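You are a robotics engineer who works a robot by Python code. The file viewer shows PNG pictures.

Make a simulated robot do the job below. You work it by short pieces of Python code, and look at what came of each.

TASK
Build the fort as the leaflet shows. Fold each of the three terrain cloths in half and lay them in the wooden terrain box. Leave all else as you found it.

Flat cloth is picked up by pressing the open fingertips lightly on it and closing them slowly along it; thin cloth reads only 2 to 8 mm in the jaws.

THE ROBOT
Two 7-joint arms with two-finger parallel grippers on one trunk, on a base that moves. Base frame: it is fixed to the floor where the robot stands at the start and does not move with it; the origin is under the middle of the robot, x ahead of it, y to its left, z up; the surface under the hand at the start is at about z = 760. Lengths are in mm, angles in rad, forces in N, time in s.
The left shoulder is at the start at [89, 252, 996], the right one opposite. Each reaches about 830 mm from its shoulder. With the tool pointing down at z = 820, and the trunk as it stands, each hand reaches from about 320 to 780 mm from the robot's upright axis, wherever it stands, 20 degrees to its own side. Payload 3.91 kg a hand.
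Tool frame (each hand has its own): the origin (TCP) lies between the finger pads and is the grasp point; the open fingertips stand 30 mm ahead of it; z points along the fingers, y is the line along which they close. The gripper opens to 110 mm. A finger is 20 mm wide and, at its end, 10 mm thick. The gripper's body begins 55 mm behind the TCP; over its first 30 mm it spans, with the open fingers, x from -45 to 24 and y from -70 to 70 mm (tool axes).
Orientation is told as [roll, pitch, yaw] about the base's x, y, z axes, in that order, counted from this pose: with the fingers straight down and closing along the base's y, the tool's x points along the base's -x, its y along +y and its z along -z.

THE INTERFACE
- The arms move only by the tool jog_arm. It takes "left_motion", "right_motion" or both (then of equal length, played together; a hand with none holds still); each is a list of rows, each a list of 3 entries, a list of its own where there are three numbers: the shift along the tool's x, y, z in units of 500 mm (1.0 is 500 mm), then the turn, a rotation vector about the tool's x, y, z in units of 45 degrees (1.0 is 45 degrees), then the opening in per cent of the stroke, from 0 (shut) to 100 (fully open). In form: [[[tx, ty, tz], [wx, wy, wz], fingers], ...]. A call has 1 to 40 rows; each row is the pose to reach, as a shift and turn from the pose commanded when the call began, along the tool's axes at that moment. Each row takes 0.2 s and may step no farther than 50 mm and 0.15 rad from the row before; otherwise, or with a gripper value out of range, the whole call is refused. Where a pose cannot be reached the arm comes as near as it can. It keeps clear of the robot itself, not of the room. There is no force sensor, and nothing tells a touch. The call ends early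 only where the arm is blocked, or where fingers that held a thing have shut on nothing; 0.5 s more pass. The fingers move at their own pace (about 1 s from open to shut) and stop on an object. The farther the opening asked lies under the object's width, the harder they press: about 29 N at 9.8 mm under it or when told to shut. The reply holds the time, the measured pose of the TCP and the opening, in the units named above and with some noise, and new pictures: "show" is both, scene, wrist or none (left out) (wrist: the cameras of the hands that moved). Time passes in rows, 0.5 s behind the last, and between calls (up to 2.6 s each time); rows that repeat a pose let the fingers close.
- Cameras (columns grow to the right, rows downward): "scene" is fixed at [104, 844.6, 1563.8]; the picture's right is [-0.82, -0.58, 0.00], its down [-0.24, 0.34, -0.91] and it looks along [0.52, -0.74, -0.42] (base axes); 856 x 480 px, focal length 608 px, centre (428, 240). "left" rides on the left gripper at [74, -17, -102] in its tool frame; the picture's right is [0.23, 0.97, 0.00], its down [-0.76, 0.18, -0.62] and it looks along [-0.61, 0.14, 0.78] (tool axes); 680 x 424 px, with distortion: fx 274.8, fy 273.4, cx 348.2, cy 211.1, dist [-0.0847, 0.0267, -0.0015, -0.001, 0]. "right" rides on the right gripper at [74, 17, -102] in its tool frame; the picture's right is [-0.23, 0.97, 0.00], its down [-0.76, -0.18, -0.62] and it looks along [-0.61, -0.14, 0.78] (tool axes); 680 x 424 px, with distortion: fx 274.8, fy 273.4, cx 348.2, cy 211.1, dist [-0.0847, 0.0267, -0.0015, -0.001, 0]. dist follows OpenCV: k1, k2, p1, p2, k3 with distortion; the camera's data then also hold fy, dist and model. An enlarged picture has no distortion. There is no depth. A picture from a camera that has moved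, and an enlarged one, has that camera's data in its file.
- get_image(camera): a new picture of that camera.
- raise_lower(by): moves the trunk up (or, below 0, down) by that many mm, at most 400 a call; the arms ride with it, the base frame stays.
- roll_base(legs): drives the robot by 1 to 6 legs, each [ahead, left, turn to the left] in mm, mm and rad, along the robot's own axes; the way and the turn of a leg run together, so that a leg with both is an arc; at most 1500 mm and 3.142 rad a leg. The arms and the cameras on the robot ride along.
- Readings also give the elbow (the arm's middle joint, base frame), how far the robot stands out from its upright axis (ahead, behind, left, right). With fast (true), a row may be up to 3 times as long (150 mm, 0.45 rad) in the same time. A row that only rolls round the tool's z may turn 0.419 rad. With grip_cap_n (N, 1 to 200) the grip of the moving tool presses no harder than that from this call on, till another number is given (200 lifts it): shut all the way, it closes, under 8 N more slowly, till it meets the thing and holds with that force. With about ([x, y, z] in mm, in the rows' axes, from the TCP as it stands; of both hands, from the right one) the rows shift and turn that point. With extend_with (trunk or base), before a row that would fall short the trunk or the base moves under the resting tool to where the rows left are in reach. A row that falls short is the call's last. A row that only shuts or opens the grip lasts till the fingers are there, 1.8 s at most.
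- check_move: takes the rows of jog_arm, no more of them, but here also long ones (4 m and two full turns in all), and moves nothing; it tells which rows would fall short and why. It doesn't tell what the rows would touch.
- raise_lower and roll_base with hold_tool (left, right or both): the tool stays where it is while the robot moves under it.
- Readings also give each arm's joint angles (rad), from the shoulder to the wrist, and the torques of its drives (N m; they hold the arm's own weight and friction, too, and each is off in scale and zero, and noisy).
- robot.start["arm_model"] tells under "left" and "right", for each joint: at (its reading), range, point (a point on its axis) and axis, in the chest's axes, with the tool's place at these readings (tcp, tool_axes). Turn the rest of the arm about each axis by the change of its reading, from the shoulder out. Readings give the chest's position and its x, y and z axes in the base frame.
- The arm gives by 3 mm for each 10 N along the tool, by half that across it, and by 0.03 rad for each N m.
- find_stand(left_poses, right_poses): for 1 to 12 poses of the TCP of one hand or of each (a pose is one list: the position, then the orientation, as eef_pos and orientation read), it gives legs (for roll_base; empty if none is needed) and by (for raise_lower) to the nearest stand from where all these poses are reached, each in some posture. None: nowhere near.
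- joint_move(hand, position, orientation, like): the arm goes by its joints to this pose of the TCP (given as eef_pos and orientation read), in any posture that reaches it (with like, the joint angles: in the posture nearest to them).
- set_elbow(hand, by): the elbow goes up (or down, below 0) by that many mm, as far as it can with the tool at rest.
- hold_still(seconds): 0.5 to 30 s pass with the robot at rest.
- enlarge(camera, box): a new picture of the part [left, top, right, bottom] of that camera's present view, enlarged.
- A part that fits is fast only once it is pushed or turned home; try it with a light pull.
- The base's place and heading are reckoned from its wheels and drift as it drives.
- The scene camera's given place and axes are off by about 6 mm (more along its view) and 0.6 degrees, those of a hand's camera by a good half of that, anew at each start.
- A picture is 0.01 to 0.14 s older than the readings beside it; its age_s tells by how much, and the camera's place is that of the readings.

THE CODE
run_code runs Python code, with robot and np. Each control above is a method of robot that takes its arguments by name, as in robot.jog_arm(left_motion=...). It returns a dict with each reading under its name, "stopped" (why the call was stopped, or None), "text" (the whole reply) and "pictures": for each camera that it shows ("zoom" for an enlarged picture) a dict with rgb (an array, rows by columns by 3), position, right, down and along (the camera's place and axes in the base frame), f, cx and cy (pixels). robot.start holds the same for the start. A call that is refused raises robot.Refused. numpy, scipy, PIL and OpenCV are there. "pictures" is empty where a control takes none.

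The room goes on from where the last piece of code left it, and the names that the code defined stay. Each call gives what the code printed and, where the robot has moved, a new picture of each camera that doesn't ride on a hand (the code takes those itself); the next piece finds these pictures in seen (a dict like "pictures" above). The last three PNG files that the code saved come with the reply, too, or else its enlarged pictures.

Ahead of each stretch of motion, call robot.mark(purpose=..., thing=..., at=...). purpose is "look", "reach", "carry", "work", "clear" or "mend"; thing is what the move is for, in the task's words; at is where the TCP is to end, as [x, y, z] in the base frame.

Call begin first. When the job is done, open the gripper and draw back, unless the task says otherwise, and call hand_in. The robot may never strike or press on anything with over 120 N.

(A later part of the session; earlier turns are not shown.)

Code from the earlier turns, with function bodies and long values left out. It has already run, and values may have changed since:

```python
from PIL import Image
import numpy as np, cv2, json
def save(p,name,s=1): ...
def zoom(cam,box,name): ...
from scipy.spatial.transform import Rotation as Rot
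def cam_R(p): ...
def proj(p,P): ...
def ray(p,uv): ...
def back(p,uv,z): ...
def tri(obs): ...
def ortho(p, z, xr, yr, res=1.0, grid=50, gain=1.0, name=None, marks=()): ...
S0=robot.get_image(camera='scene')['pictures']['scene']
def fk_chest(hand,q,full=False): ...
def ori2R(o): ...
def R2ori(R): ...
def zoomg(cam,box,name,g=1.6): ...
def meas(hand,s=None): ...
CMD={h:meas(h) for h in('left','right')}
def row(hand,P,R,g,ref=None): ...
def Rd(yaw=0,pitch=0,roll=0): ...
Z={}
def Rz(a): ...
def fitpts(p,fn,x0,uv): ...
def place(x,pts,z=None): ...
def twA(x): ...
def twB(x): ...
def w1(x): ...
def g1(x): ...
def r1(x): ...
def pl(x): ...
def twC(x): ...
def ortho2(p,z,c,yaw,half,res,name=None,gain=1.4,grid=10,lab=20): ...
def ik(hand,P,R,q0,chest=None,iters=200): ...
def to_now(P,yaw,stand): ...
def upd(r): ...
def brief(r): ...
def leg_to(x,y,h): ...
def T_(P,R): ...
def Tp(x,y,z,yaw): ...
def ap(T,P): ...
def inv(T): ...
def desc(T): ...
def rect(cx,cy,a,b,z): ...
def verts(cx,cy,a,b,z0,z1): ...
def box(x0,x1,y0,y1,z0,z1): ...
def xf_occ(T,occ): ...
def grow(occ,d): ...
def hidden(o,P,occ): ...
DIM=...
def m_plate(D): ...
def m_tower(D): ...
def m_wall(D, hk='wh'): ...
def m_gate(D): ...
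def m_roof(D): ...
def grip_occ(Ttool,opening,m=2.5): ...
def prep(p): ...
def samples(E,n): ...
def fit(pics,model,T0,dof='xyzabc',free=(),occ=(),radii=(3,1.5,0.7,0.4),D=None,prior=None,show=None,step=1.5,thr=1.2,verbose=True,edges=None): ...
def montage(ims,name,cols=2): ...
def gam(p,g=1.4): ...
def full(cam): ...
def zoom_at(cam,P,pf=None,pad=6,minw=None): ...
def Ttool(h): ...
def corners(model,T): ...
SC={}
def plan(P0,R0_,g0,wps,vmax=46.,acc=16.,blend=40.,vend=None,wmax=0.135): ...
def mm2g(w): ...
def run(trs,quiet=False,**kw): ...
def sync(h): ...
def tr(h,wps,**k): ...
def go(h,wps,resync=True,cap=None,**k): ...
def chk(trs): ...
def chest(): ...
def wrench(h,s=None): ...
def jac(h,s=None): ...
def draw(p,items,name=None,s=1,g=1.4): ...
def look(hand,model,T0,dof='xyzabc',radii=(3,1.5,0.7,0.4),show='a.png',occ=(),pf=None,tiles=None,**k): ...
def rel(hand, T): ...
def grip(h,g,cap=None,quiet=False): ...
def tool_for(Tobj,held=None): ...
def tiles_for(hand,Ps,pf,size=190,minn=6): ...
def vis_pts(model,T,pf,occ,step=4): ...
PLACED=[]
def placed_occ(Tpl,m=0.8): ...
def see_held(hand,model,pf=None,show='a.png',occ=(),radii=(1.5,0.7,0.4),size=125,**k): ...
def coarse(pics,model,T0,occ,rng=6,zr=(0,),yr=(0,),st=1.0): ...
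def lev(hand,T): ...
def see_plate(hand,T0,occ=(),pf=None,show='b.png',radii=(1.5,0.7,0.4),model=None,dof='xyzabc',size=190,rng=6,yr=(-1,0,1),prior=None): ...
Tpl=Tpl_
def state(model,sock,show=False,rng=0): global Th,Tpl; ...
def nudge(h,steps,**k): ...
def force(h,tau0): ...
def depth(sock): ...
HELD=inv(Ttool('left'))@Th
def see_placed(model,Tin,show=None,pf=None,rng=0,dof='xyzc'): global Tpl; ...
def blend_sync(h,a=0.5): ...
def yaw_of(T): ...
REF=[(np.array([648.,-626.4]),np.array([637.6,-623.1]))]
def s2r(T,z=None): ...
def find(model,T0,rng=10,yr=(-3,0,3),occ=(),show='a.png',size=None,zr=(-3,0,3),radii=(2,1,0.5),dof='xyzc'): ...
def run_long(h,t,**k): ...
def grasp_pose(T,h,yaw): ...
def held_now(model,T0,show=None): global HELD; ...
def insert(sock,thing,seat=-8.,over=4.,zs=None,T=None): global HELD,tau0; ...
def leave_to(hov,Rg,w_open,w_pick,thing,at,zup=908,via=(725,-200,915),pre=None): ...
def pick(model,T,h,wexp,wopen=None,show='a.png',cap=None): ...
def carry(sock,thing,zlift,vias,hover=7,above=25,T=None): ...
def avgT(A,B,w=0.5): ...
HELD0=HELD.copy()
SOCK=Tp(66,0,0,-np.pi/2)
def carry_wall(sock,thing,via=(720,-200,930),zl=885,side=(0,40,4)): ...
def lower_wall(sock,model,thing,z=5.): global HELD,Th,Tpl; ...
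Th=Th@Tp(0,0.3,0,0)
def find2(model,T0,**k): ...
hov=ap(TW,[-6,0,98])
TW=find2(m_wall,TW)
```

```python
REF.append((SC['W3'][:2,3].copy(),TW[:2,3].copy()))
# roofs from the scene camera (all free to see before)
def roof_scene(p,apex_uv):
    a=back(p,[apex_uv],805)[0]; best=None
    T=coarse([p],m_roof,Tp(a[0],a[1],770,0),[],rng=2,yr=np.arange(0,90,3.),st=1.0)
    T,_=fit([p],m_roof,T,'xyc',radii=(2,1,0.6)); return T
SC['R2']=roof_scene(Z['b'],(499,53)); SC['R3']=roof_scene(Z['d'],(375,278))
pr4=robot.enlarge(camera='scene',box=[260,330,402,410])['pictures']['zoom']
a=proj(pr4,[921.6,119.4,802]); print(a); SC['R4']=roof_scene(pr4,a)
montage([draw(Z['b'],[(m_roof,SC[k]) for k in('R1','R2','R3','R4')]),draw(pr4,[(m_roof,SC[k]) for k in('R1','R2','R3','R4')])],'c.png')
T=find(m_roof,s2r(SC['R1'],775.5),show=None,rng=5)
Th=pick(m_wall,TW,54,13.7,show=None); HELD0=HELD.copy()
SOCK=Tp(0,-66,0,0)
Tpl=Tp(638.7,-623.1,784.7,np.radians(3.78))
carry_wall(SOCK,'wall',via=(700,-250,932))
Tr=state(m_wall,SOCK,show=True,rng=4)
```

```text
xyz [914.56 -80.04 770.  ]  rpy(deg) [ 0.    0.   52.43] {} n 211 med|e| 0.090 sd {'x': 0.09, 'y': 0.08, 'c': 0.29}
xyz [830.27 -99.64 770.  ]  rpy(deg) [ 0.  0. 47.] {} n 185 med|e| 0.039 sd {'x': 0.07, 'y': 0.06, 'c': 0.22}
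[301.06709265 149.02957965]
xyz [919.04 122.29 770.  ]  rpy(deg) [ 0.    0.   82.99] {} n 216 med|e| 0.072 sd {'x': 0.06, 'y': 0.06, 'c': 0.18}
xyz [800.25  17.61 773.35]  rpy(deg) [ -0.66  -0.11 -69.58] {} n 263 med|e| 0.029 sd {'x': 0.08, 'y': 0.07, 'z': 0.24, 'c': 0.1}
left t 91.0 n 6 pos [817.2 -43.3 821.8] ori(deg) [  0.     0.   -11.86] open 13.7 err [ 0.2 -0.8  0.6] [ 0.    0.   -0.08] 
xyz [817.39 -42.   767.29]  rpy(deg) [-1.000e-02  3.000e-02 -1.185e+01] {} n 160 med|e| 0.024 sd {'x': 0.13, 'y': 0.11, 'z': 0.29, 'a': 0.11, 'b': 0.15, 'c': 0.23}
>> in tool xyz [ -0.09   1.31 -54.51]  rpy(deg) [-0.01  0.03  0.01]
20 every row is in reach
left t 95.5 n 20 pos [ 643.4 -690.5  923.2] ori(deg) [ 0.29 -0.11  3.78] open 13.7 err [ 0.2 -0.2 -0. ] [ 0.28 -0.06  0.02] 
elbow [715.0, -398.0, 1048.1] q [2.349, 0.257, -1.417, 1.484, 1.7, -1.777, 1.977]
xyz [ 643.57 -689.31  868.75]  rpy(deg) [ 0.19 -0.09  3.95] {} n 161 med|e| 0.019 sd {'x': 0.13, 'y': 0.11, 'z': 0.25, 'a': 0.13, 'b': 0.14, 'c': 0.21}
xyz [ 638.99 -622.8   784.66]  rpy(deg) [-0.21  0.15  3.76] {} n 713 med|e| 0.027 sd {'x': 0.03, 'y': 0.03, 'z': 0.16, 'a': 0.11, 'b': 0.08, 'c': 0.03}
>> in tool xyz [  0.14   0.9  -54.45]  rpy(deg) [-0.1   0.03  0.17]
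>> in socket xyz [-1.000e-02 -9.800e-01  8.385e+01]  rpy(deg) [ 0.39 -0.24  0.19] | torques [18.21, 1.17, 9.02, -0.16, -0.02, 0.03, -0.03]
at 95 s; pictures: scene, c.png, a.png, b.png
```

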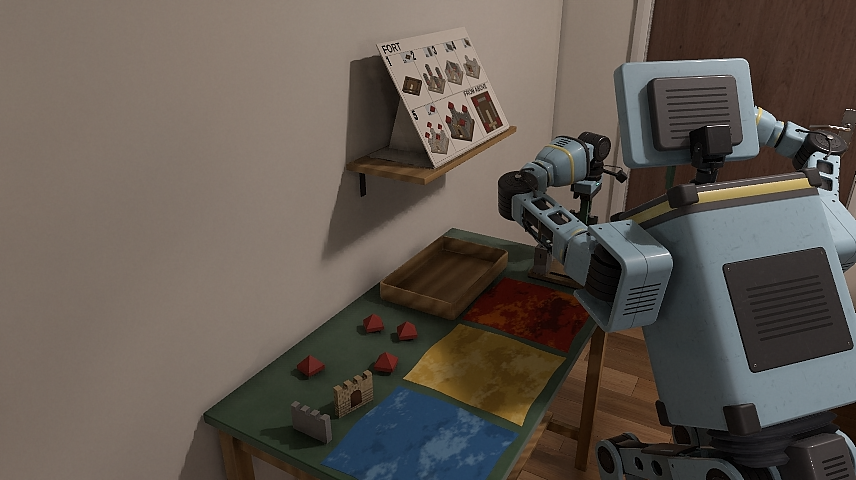

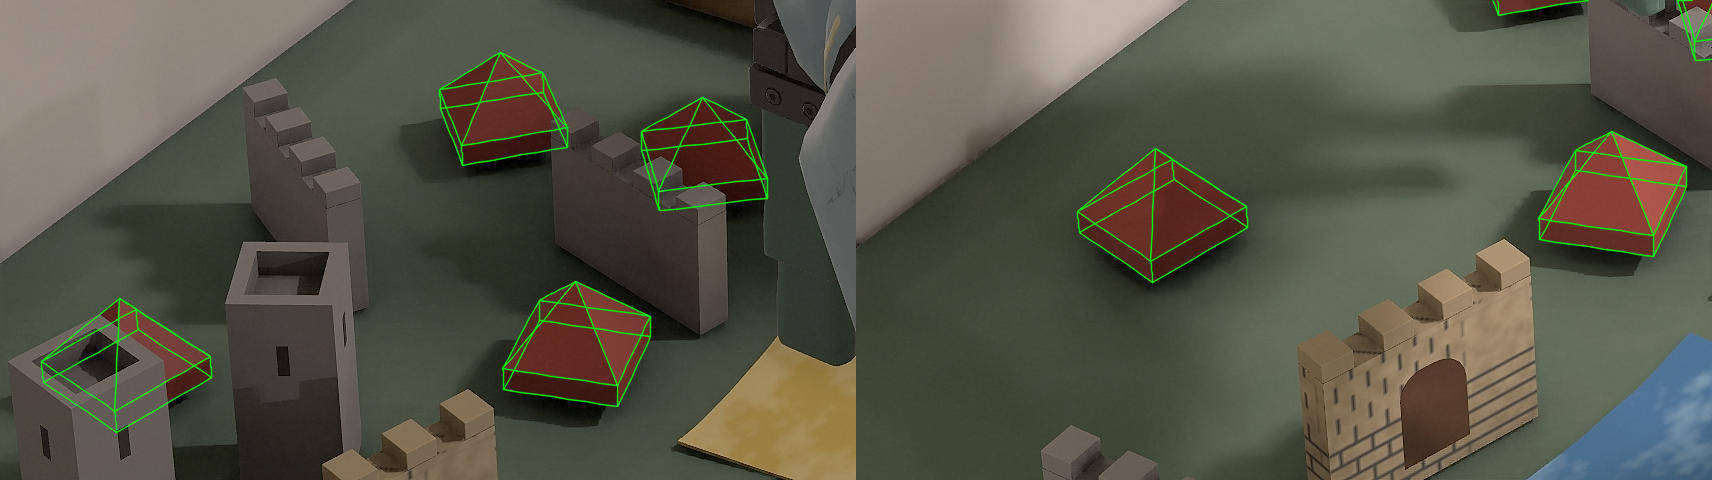

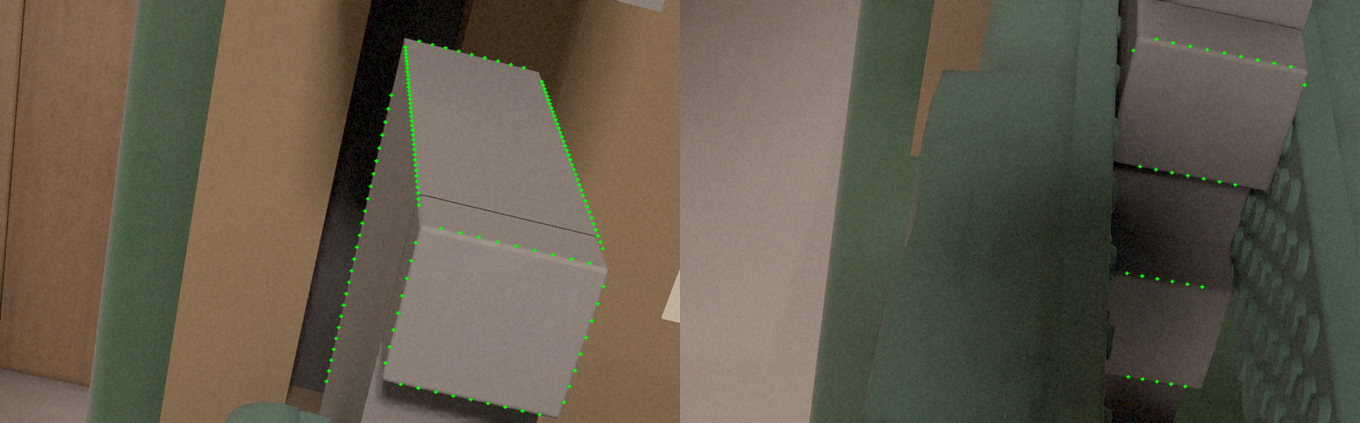

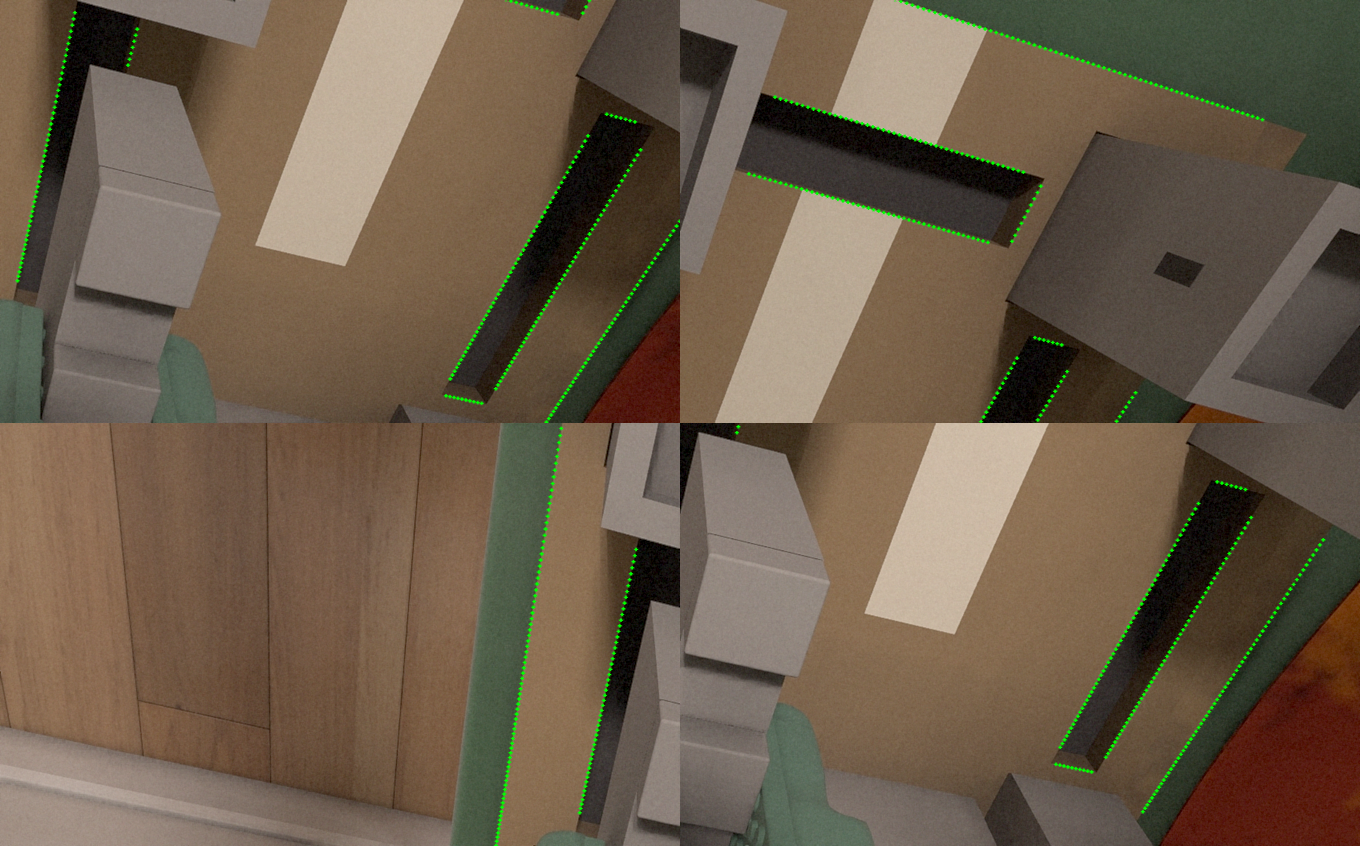

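```python
DIM.update(hw=13.,hx=10.5)
def m_path(D):
    w=D['hw'];x=D['hx']
    return [[[x,w,0],[x,-w,0]],[[x,w,0],[-58,w,0]],[[x,-w,0],[-58,-w,0]],[[-74,w,0],[-95,w,0]],[[-74,-w,0],[-95,-w,0]]],[]
pz=zoom_at('left',corners(m_path,Tpl))
_,Dd=fit([pz],m_path,Tpl,'',free=('hw','hx'),radii=(1.5,0.7),occ=xf_occ(Th,grow(m_wall(DIM)[1],1)))
DIM.update(hw=float(Dd['hw']),hx=float(Dd['hx']))
m_plate0=m_plate
def m_plate(D):
    E,O=m_plate0(D); return E+m_path(D)[0],O
lower_wall(SOCK,m_wall,'wall')
```

```text
xyz [ 638.99 -622.8   784.66]  rpy(deg) [-0.21  0.15  3.76] {'hw': np.float64(13.1), 'hx': np.float64(10.03)} n 123 med|e| 0.051 sd {'hw': 0.04, 'hx': 0.07}
left t 97.1 n 7 pos [ 643.8 -689.8  844.4] ori(deg) [-0.4   0.11  3.9 ] open 13.7 err [ 0.3 -0.2  0. ] [-0.25 -0.02  0.23] 
xyz [ 639.36 -623.18  784.88]  rpy(deg) [-0.32  0.12  3.81] {} n 452 med|e| 0.015 sd {'x': 0.03, 'y': 0.05, 'z': 0.09, 'a': 0.06, 'b': 0.08, 'c': 0.04}
>> in socket xyz [-0.08 -0.07  4.66]  rpy(deg) [-0.13  0.02  0.18]
at 97 s; pictures: scene, b.png, L.png
```

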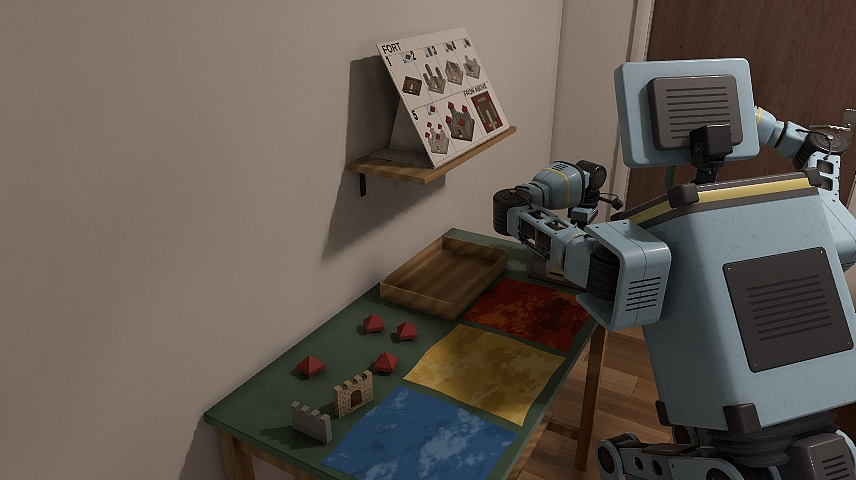

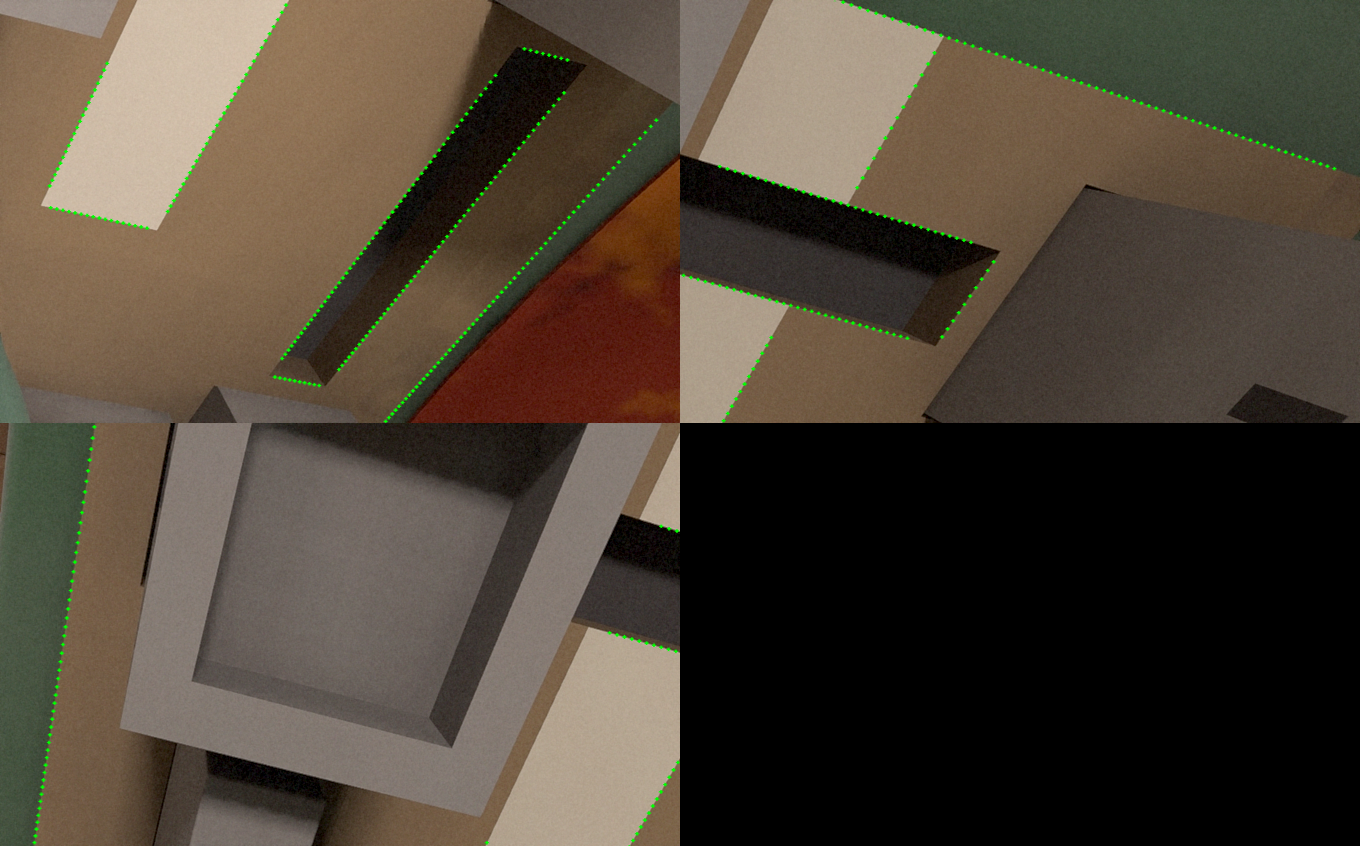

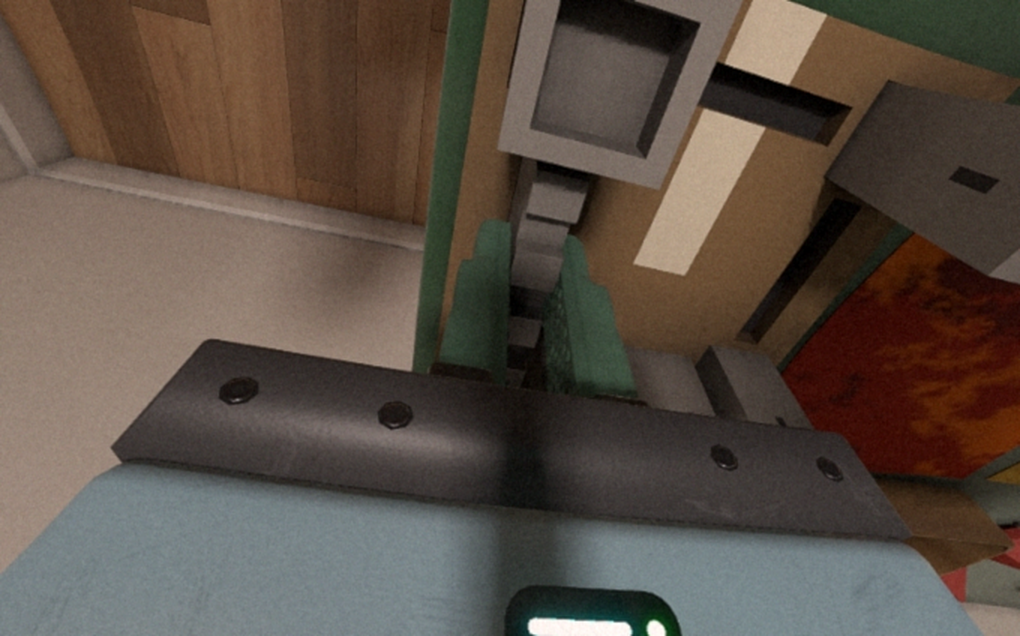

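```python
d=insert(SOCK,'wall')
assert d[2,3]<-7.2
PLACED.append((m_wall,SOCK@Tp(0,0,-8,0)))
TW=s2r(SC['W1'],767.2); print(desc(TW))
hov=ap(TW,[-6,0,98])
r=leave_to(hov,Rd(yaw_of(TW)),34,34,'wall',ap(TW,[0,0,54]),zup=912,via=(715,-230,918),pre=(hov[0]-8,hov[1]-35,898))
TW=find2(m_wall,TW)
```

```text
left t 98.9 n 8 pos [ 643.6 -690.   831.3] ori(deg) [-0.52  0.11  3.78] open 13.7 err [-0.2 -0.1  3.6] [-0.25  0.    0.07] 
>> after xyz [-0.26 -0.3  -8.44]  rpy(deg) [-0.25  0.02  0.07] F [0.7 1.4 8.1]
xyz [793.09 252.32 767.2 ]  rpy(deg) [0.  0.  3.4]
29 every row is in reach
left t 105.2 n 29 pos [789.2 251.3 866. ] ori(deg) [-0.23 -0.23  2.98] open 33.6 err [ 2.1 -0.7  0.8] [-0.22 -0.24 -0.42] 
elbow [542.0, 67.1, 1028.9] q [1.937, 1.967, -1.316, 0.747, 1.632, -1.651, -0.492]
xyz [792.64 250.75 766.58]  rpy(deg) [-0.45  0.5   3.42] {} n 210 med|e| 0.043 sd {'x': 0.2, 'y': 0.05, 'z': 0.35, 'c': 0.1}
xyz [793.74 250.82 765.57]  rpy(deg) [-1.13 -0.13  3.36] {} n 262 med|e| 0.030 sd {'x': 0.18, 'y': 0.05, 'z': 0.23, 'a': 0.08, 'b': 0.15, 'c': 0.06}
at 105 s; pictures: scene, a.png
```

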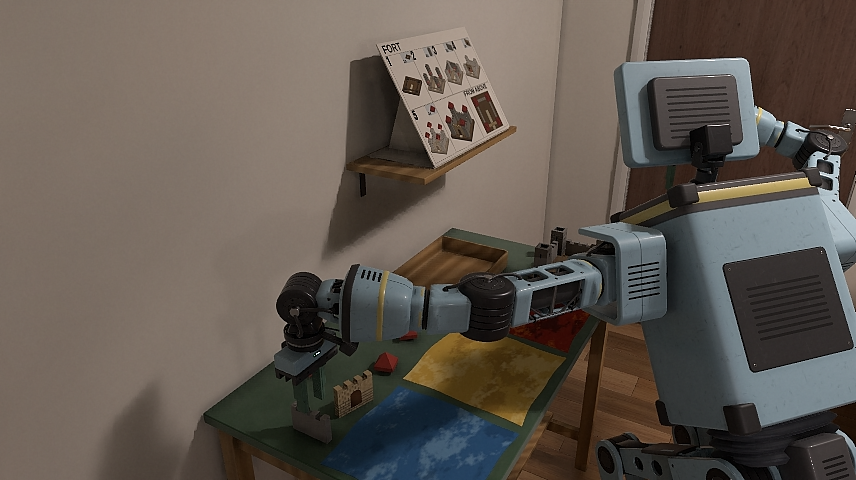

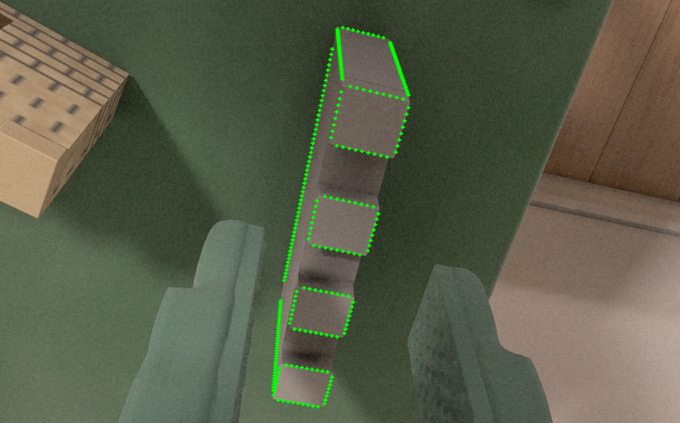

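```python
REF.append((SC['W1'][:2,3].copy(),TW[:2,3].copy()))
Th=pick(m_wall,TW,54,13.7,show=None); HELD0=HELD.copy()
SOCK=Tp(0,66,0,0)
carry_wall(SOCK,'wall',via=(700,-150,932),zl=922)
Tr=state(m_wall,SOCK,show=True,rng=4)
```

```text
left t 107.2 n 6 pos [794.  250.9 819.7] ori(deg) [0.4  0.17 3.61] open 13.7 err [0.4 0.  0.1] [0.39 0.2  0.25] 
xyz [793.8  251.66 765.52]  rpy(deg) [ 0.05 -0.22  3.63] {} n 153 med|e| 0.014 sd {'x': 0.11, 'y': 0.11, 'z': 0.29, 'a': 0.13, 'b': 0.16, 'c': 0.2}
>> in tool xyz [ 1.000e-02  4.000e-01 -5.419e+01]  rpy(deg) [-0.35 -0.39  0.02]
24 every row is in reach
left t 112.4 n 24 pos [ 638.3 -558.   919.9] ori(deg) [0.06 0.74 3.78] open 13.7 err [ 2.7 -0.8 -2.8] [ 0.02  0.23 -0.  ] 
elbow [752.8, -280.1, 1037.0] q [2.321, 0.63, -1.356, 1.99, 1.796, -1.784, 2.121]
xyz [ 637.58 -557.29  865.97]  rpy(deg) [-0.25  0.44  3.78] {} n 150 med|e| 0.018 sd {'x': 0.12, 'y': 0.11, 'z': 0.26, 'a': 0.13, 'b': 0.14, 'c': 0.25}
xyz [ 639.03 -622.6   784.19]  rpy(deg) [ 0.05 -0.21  3.75] {} n 204 med|e| 0.015 sd {'x': 0.04, 'y': 0.05, 'z': 0.19, 'a': 0.37, 'b': 0.4, 'c': 0.08}
>> in tool xyz [ 3.000e-02  7.000e-01 -5.394e+01]  rpy(deg) [-0.3 -0.3  0. ]
>> in socket xyz [ 3.12 -0.66 81.71]  rpy(deg) [-0.3   0.65  0.03] | torques [15.04, 0.01, 8.54, -0.98, -0.05, 0.09, -0.11]
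at 112 s; pictures: scene, a.png, b.png
```

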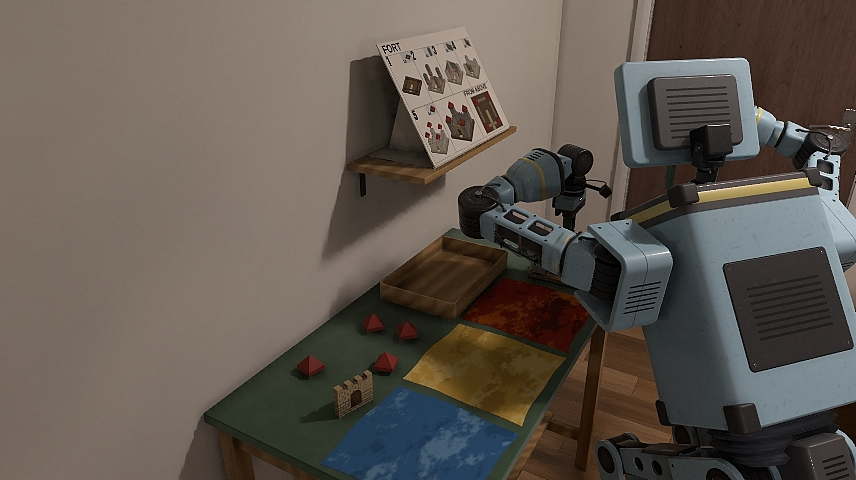

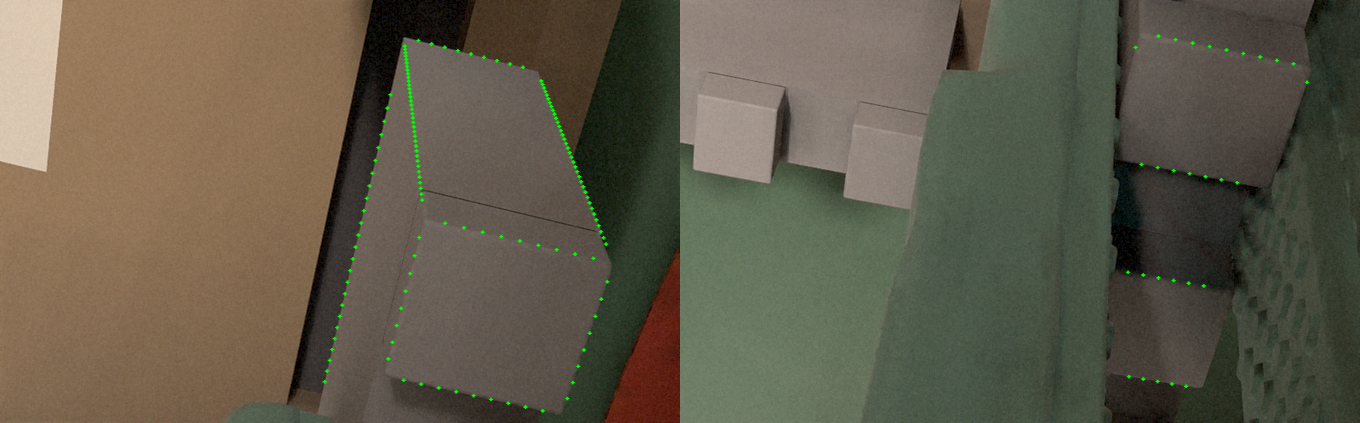

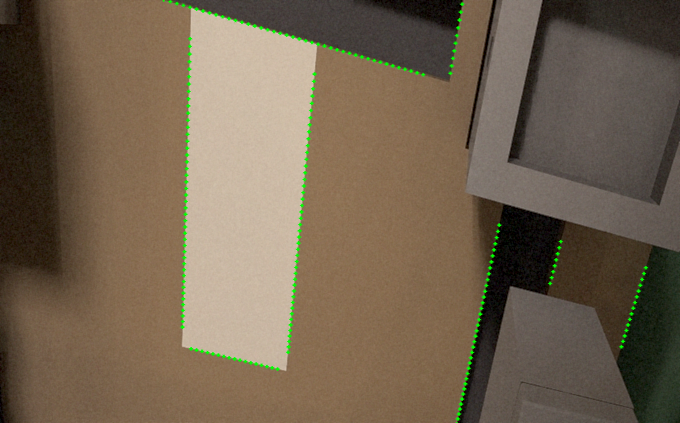

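```python
blend_sync('left',0.7)
def blend_sync(h,a=0.5):
    P,R=meas(h); Pc,Rc=CMD[h]; e=P-Pc
    CMD[h]=(P-np.clip(e*0.5,-0.4,0.4),Rot.from_rotvec(0.5*Rot.from_matrix(R@Rc.T).as_rotvec()).as_matrix()@Rc)
def lower_wall(sock,model,thing,z=5.):
    global HELD,Tpl,Th
    HELD=avgT(HELD0,inv(Ttool('left'))@Th)
    Pp,Rp=tool_for(Tpl@sock@Tp(0,0,z,0)); Pa,_=tool_for(Tpl@sock@Tp(0,0,76,0))
    robot.mark(purpose='carry',thing=thing,at=Pp.tolist())
    r=run({'left':tr('left',[(Pa,Rp,None),(Pp,Rp,None)],vmax=25,acc=8,vend=6,blend=2)}); blend_sync('left',0.5)
    Th=Ttool('left')@HELD
    print('>> in socket (reckoned)',desc(inv(Tpl@sock)@Th))
    Tpl=see_plate('left',Tpl,xf_occ(Th,grow(model(DIM)[1],1.5)),rng=0,prior={'a':0.2,'b':0.2,'z':0.5},size=150)
    print('>> in socket',desc(inv(Tpl@sock)@Th))
    Image.fromarray(gam(zoom_at('left',ap(Th,[[-41,-10,0],[0,-10,0],[0,10,55]])))).save('a.png')
lower_wall(SOCK,m_wall,'wall')
```

```text
left t 114.2 n 7 pos [ 635.1 -557.7  843.4] ori(deg) [0.4  0.23 3.9 ] open 13.7 err [ 0.2 -0.1  0.1] [0.02 0.09 0.15] 
>> in socket (reckoned) xyz [ 0.15 -0.05  5.1 ]  rpy(deg) [0.03 0.09 0.15]
xyz [ 639.48 -623.11  784.27]  rpy(deg) [ 0.08 -0.23  3.81] {} n 187 med|e| 0.012 sd {'x': 0.05, 'y': 0.07, 'z': 0.19, 'a': 0.18, 'b': 0.18, 'c': 0.09}
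>> in socket xyz [-0.2   0.49  4.98]  rpy(deg) [-0.01  0.11  0.1 ]
at 114 s; pictures: scene, b.png, a.png
```

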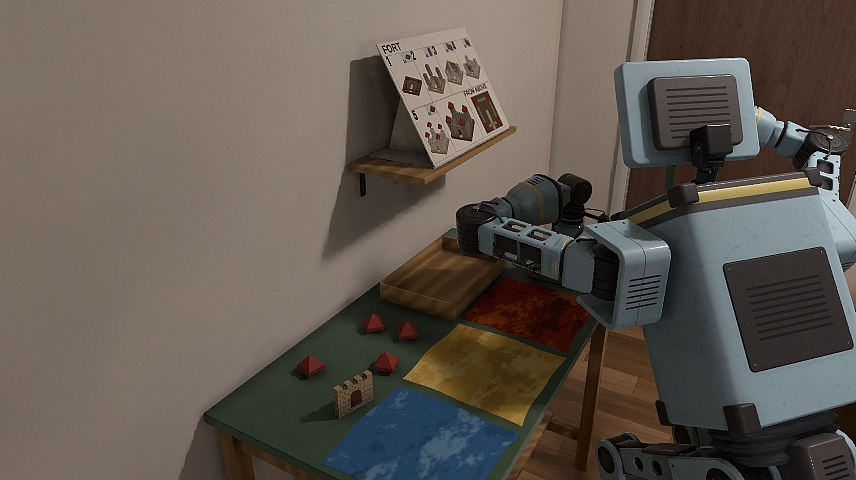

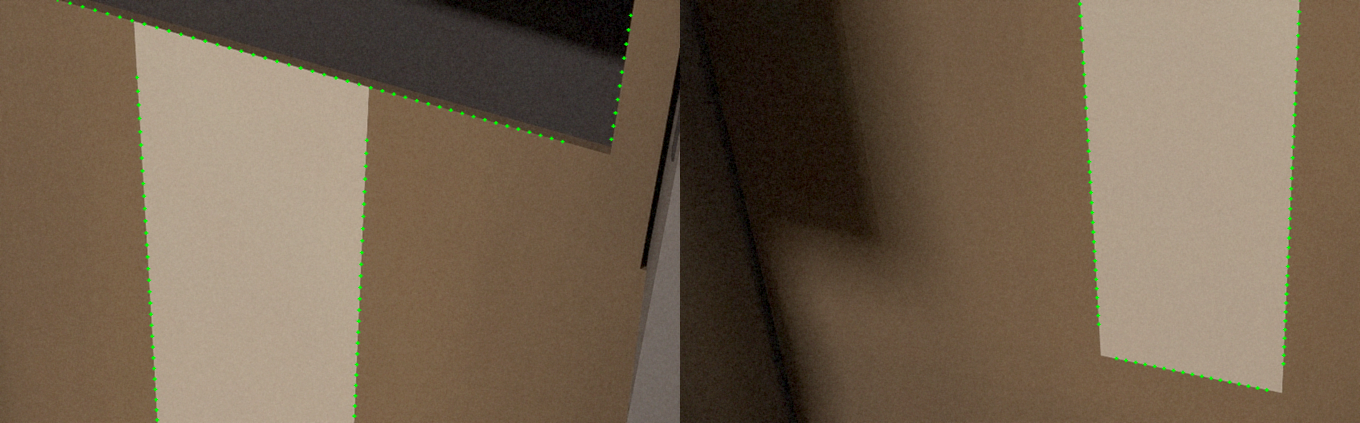

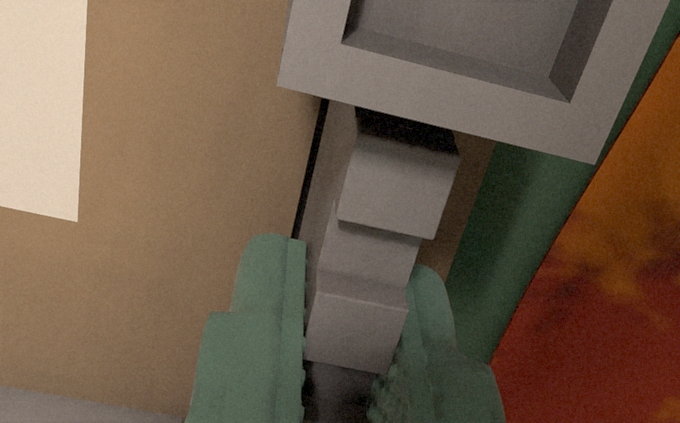

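```python
d=insert(SOCK,'wall')
assert d[2,3]<-7.2
PLACED.append((m_wall,SOCK@Tp(0,0,-8,0)))
TG=s2r(SC['G'],766.5)@Tp(0,0,0,-np.pi); print(desc(TG))
hov=ap(TG,[-6,0,108])
r=leave_to(hov,Rd(yaw_of(TG)),34,34,'gate',ap(TG,[0,0,64]),zup=912,via=(715,-230,918),pre=(hov[0]-8,hov[1]-35,898))
TG=find2(m_gate,TG)
```

```text
left t 115.9 n 8 pos [ 635.4 -557.8  830.3] ori(deg) [0.29 0.17 3.9 ] open 13.7 err [0.1 0.4 3.9] [-0.13  0.04  0.1 ] 
>> after xyz [ 0.1   0.25 -8.12]  rpy(deg) [-0.12  0.05  0.1 ] F [ 0.1 -1.3  6.1]
xyz [775.96 150.17 766.5 ]  rpy(deg) [   0.     0.  -104.1]
24 every row is in reach
left t 121.4 n 24 pos [776.9 156.  876.9] ori(deg) [   0.11   -0.11 -104.11] open 33.6 err [-0.5  0.   2.4] [-0.14 -0.08 -0.01] 
elbow [477.8, 84.2, 1034.9] q [2.002, 2.164, -1.333, 1.349, 1.663, -1.665, -1.957]
xyz [779.61 152.84 765.73]  rpy(deg) [  -0.45    0.5  -104.2 ] {} n 236 med|e| 0.096 sd {'x': 0.05, 'y': 0.24, 'z': 0.43, 'c': 0.09}
xyz [779.68 152.51 766.43]  rpy(deg) [-6.0000e-02 -2.0000e-01 -1.0418e+02] {} n 288 med|e| 0.036 sd {'x': 0.05, 'y': 0.22, 'z': 0.26, 'a': 0.19, 'b': 0.08, 'c': 0.06}
at 121 s; pictures: scene, a.png
```

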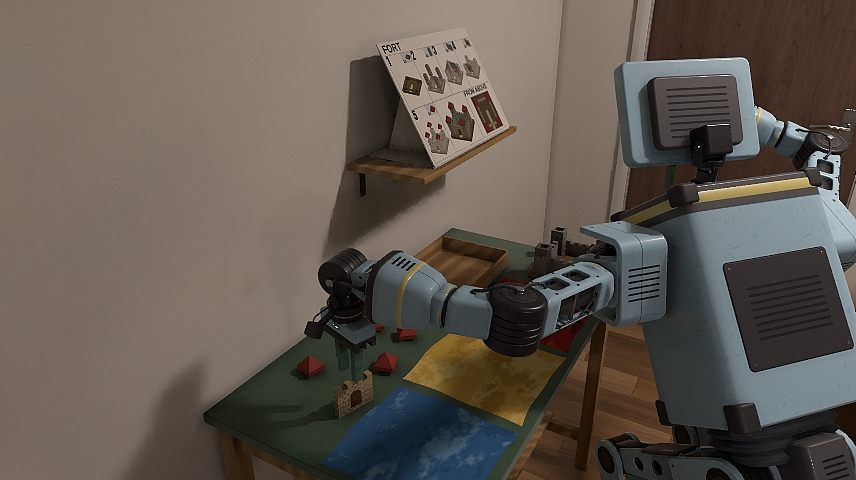

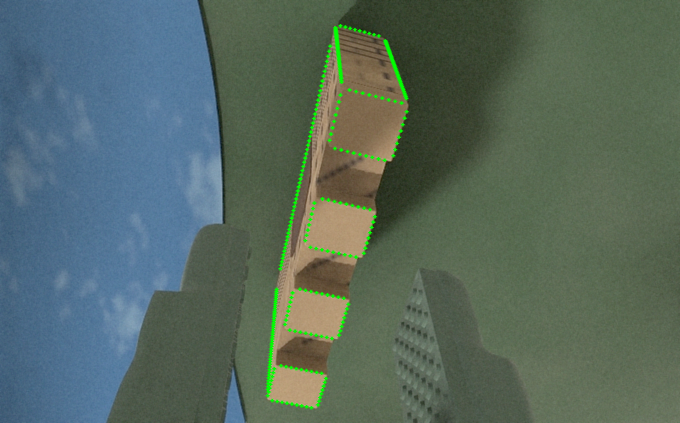

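```python
Th=pick(m_gate,TG,63,13.9,show=None); HELD0=HELD.copy()
SOCK=Tp(-66,0,0,-np.pi/2)
Tpl=Tp(643.2,-620.8,785,np.radians(3.75))
carry_wall(SOCK,'gate',via=(670,-200,938),zl=900)
Tr=state(m_gate,SOCK,show=True,rng=4)
```

```text
left t 123.3 n 6 pos [778.5 152.7 829.3] ori(deg) [  -0.23    0.29 -103.99] open 13.9 err [-0.3 -0.3 -0.1] [0.33 0.15 0.19] 
xyz [779.64 152.48 766.65]  rpy(deg) [  -0.37   -0.57 -104.06] {} n 183 med|e| 0.011 sd {'x': 0.09, 'y': 0.12, 'z': 0.59, 'a': 0.19, 'b': 0.1, 'c': 0.17}
>> in tool xyz [  0.25   1.41 -62.65]  rpy(deg) [-0.14 -0.86 -0.08]
23 every row is in reach
left t 128.3 n 23 pos [ 576.7 -626.5  928.3] ori(deg) [  0.29   1.2  -86.4 ] open 13.9 err [ 0.9 -0.6 -3.3] [ 0.35 -0.12 -0.23] 
elbow [728.1, -369.9, 1053.1] q [2.365, 0.349, -1.379, 1.848, 1.801, -1.782, 0.689]
xyz [ 578.3  -626.12  865.48]  rpy(deg) [  0.09   0.39 -86.55] {} n 168 med|e| 0.012 sd {'x': 0.1, 'y': 0.1, 'z': 0.4, 'a': 0.14, 'b': 0.11, 'c': 0.18}
xyz [ 642.82 -620.02  784.42]  rpy(deg) [0.18 0.24 3.71] {} n 307 med|e| 0.026 sd {'x': 0.04, 'y': 0.05, 'z': 0.2, 'a': 0.45, 'b': 0.26, 'c': 0.05}
>> in tool xyz [  1.04   1.31 -62.82]  rpy(deg) [-0.19 -0.82 -0.14]
>> in socket xyz [ 1.66  0.88 80.79]  rpy(deg) [ 0.33  0.21 -0.26] | torques [15.91, 0.94, 8.86, -0.85, -0.07, 0.02, -0.05]
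at 128 s; pictures: scene, a.png, b.png
```

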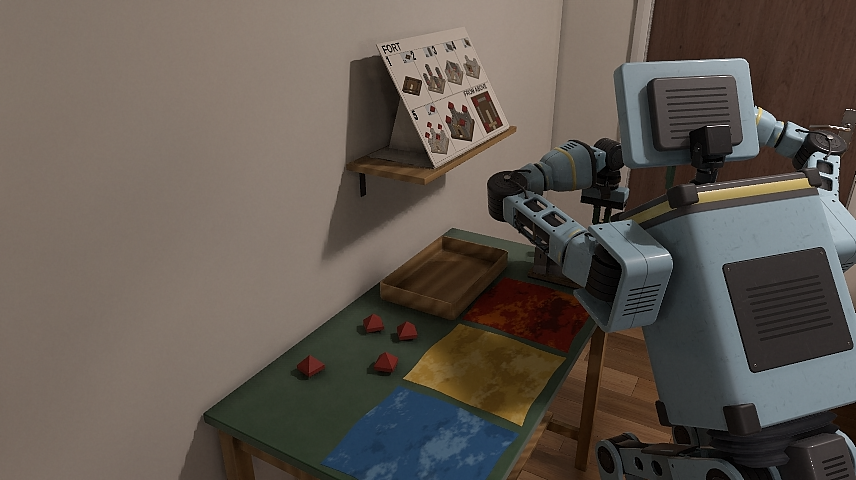

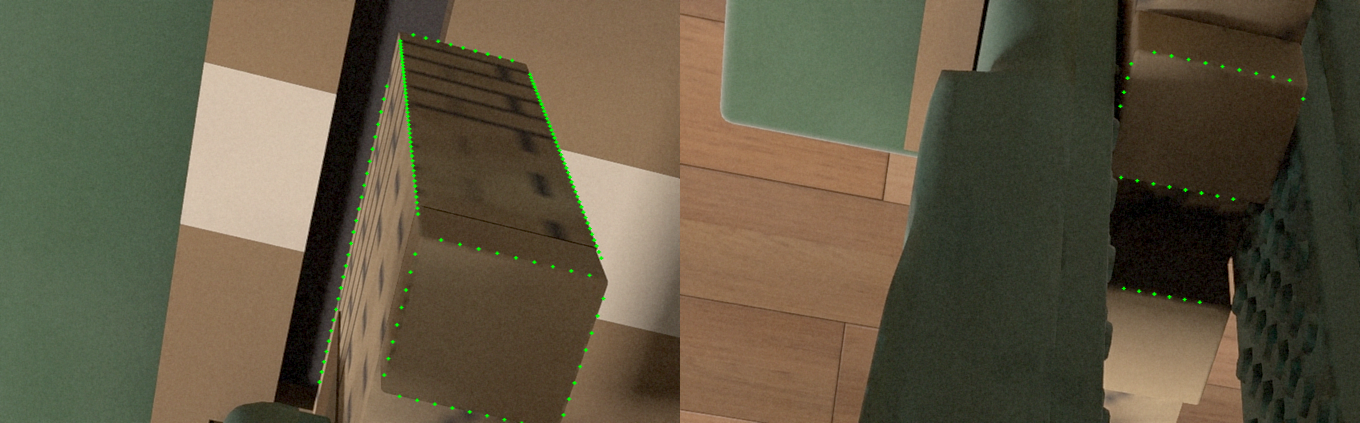

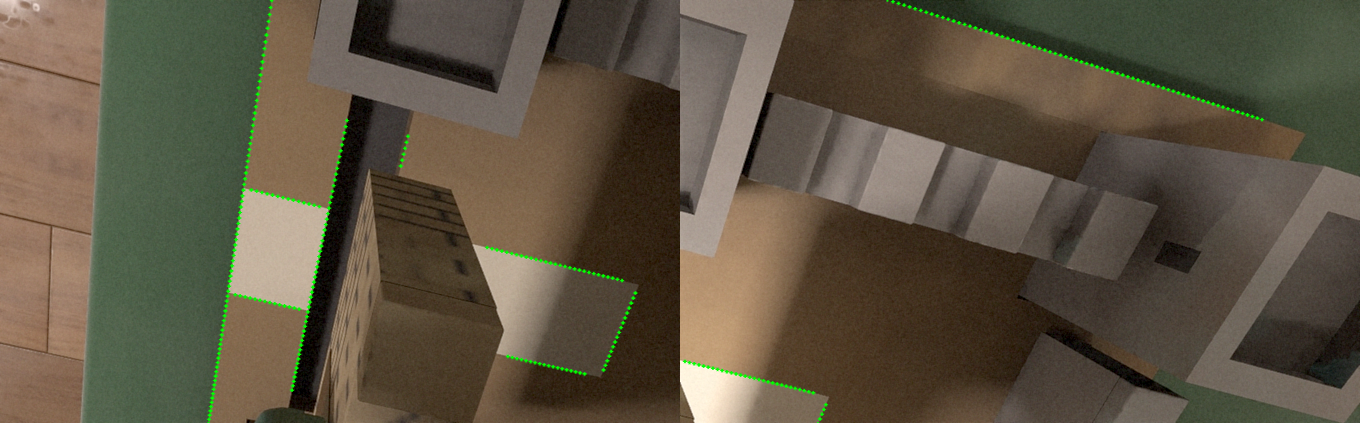

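```python
def Tcam(p): return T_(p['position'],cam_R(p).T)
def lower_wall(sock,model,thing,z=5.):
    global HELD,Tpl,Th
    HELDC=inv(Tcam(full('left')))@Th
    HELD=inv(Ttool('left'))@Th
    Pp,Rp=tool_for(Tpl@sock@Tp(0,0,z,0)); Pa,_=tool_for(Tpl@sock@Tp(0,0,76,0))
    robot.mark(purpose='carry',thing=thing,at=Pp.tolist())
    r=run({'left':tr('left',[(Pa,Rp,None),(Pp,Rp,None)],vmax=25,acc=8,vend=6,blend=2)}); blend_sync('left',0.5)
    pf=full('left'); Th=Tcam(pf)@HELDC
    print('>> in socket (reckoned)',desc(inv(Tpl@sock)@Th))
    Tpl=see_plate('left',Tpl,xf_occ(Th,grow(model(DIM)[1],1.5)),pf,rng=0,prior={'a':0.2,'b':0.2,'z':0.5},size=150)
    print('>> in socket',desc(inv(Tpl@sock)@Th))
    Image.fromarray(gam(zoom_at('left',ap(Th,[[-41,-10,0],[0,-10,0],[0,10,55]])))).save('a.png')
lower_wall(SOCK,m_gate,'gate')
```

```text
left t 130.2 n 7 pos [ 575.6 -624.5  852.5] ori(deg) [ -0.17   0.86 -86.  ] open 13.9 err [-0.1 -0.1 -0. ] [-0.14  0.12  0.15] 
>> in socket (reckoned) xyz [-0.12 -0.01  4.89]  rpy(deg) [-0.14 -0.08  0.13]
xyz [ 643.08 -620.73  784.3 ]  rpy(deg) [0.31 0.19 3.77] {} n 288 med|e| 0.021 sd {'x': 0.04, 'y': 0.04, 'z': 0.12, 'a': 0.18, 'b': 0.13, 'c': 0.04}
>> in socket xyz [-0.93 -0.22  5.06]  rpy(deg) [-0.19 -0.21  0.07]
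at 130 s; pictures: scene, b.png, a.png
```

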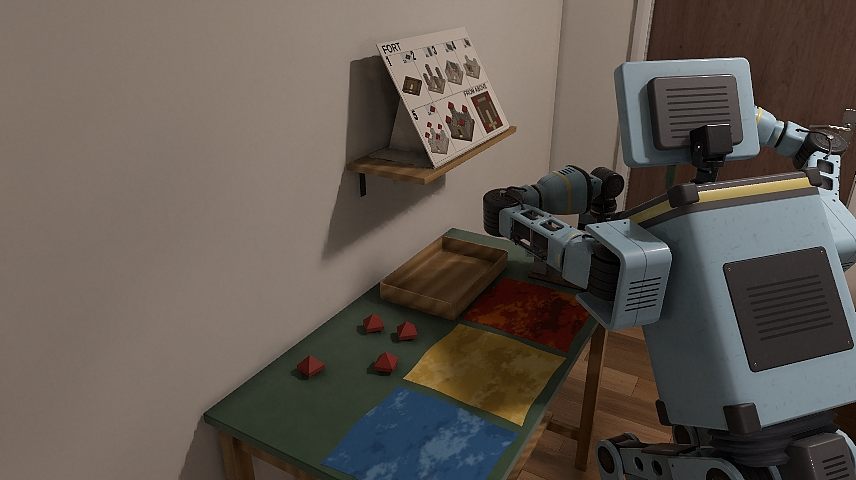

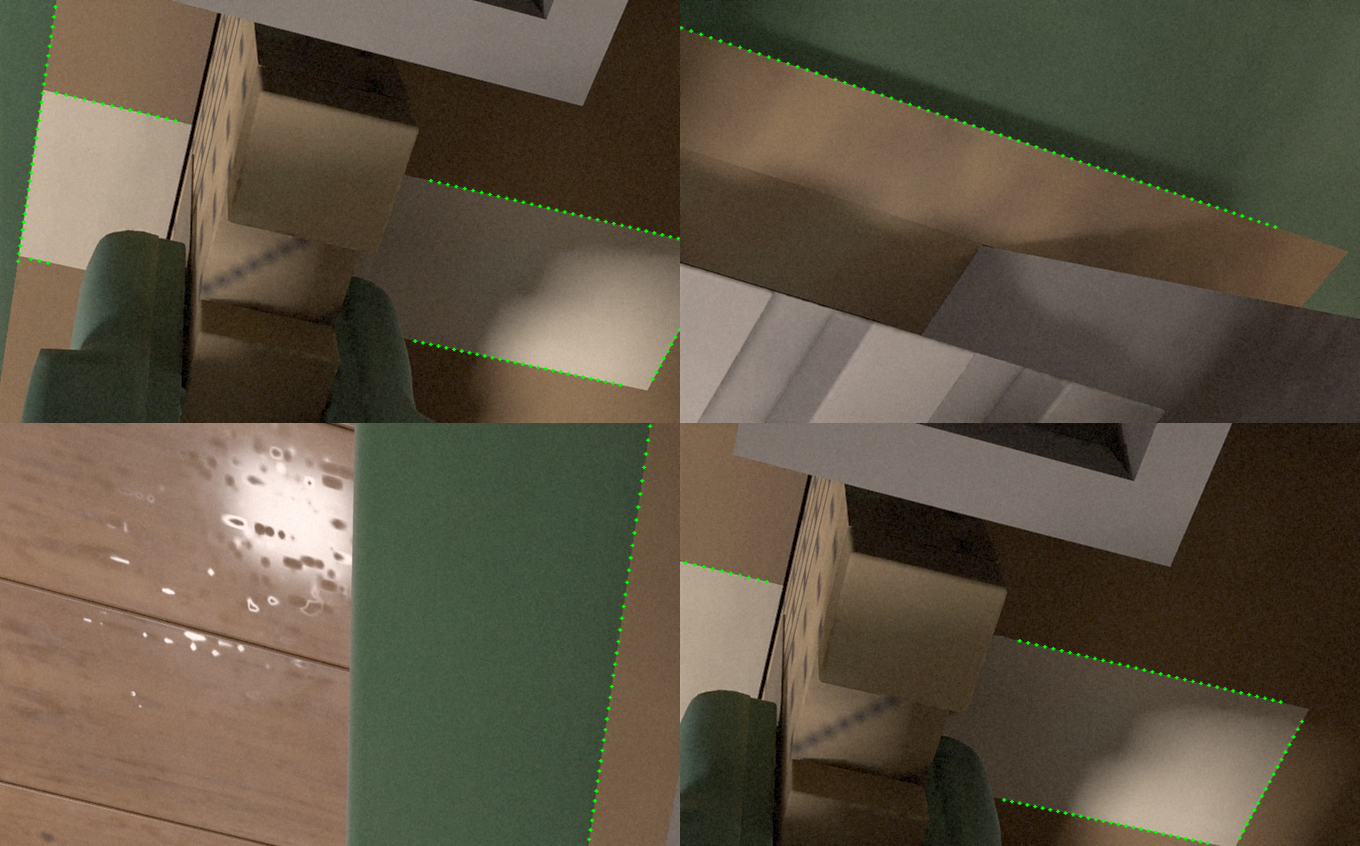

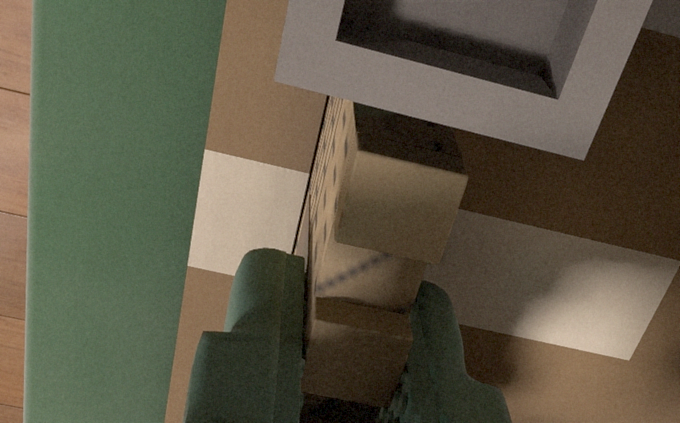

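```python
Th=Th@Tp(0.2,0,0,0)
d=insert(SOCK,'gate')
assert d[2,3]<-7.2
PLACED.append((m_gate,SOCK@Tp(0,0,-8,0)))
def roof_guess(k,yaw_want):
    T=SC[k].copy()
    # the scene fit assumed the skirt at 10 mm; it lies about 6 mm up: slide along the view ray
    c=T[:3,3]; v=c-S0['position']; T[:3,3]=c+v*(-3.8/v[2])
    T=s2r(T,773.4); y=yaw_of(T); n=np.round((yaw_want-y)/(np.pi/2))
    return T@Tp(0,0,0,n*np.pi/2)
for k in('R1','R2','R3','R4'): print(k,desc(roof_guess(k,0)))
TR=roof_guess('R3',np.radians(-30))
hov=ap(TR,[-6,0,76])
r=leave_to(hov,Rd(yaw_of(TR)),34,60,'roof',ap(TR,[0,0,25]),zup=912,via=(700,-300,915),pre=(hov[0]-35,hov[1]-25,872))
TR=find2(m_roof,TR)
```

```text
left t 131.9 n 8 pos [ 575.4 -625.4  839.2] ori(deg) [  0.34   0.97 -86.  ] open 13.9 err [-0.2 -0.   3.8] [-0.07 -0.33  0.06] 
>> after xyz [ 0.1   0.14 -8.22]  rpy(deg) [ 0.33 -0.09  0.06] F [1.2 1.3 6.7]
R1 xyz [800.36  17.09 773.4 ]  rpy(deg) [ 0.   0.  20.3]
R2 xyz [918.8  -88.03 773.4 ]  rpy(deg) [  0.     0.   -38.97]
R3 xyz [ 832.77 -104.91  773.4 ]  rpy(deg) [  0.    0.  -44.4]
R4 xyz [928.78 113.56 773.4 ]  rpy(deg) [ 0.    0.   -8.41]
21 every row is in reach
left t 136.9 n 21 pos [ 827.9 -100.4  850.6] ori(deg) [  0.     0.11 -44.4 ] open 60.9 err [-0.6  0.3  1.2] [ 0.08  0.08 -0.01] 
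elbow [567.0, 59.0, 996.9] q [2.241, 1.874, -1.47, 1.859, 1.599, -1.712, -0.129]
xyz [ 834.4  -103.49  773.9 ]  rpy(deg) [ -0.45   0.5  -44.49] {} n 262 med|e| 0.027 sd {'x': 0.09, 'y': 0.07, 'z': 0.23, 'c': 0.12}
xyz [ 834.45 -103.54  773.93]  rpy(deg) [ -0.57   0.17 -44.51] {} n 285 med|e| 0.010 sd {'x': 0.08, 'y': 0.07, 'z': 0.19, 'a': 0.16, 'b': 0.16, 'c': 0.1}
at 137 s; pictures: scene, a.png
```

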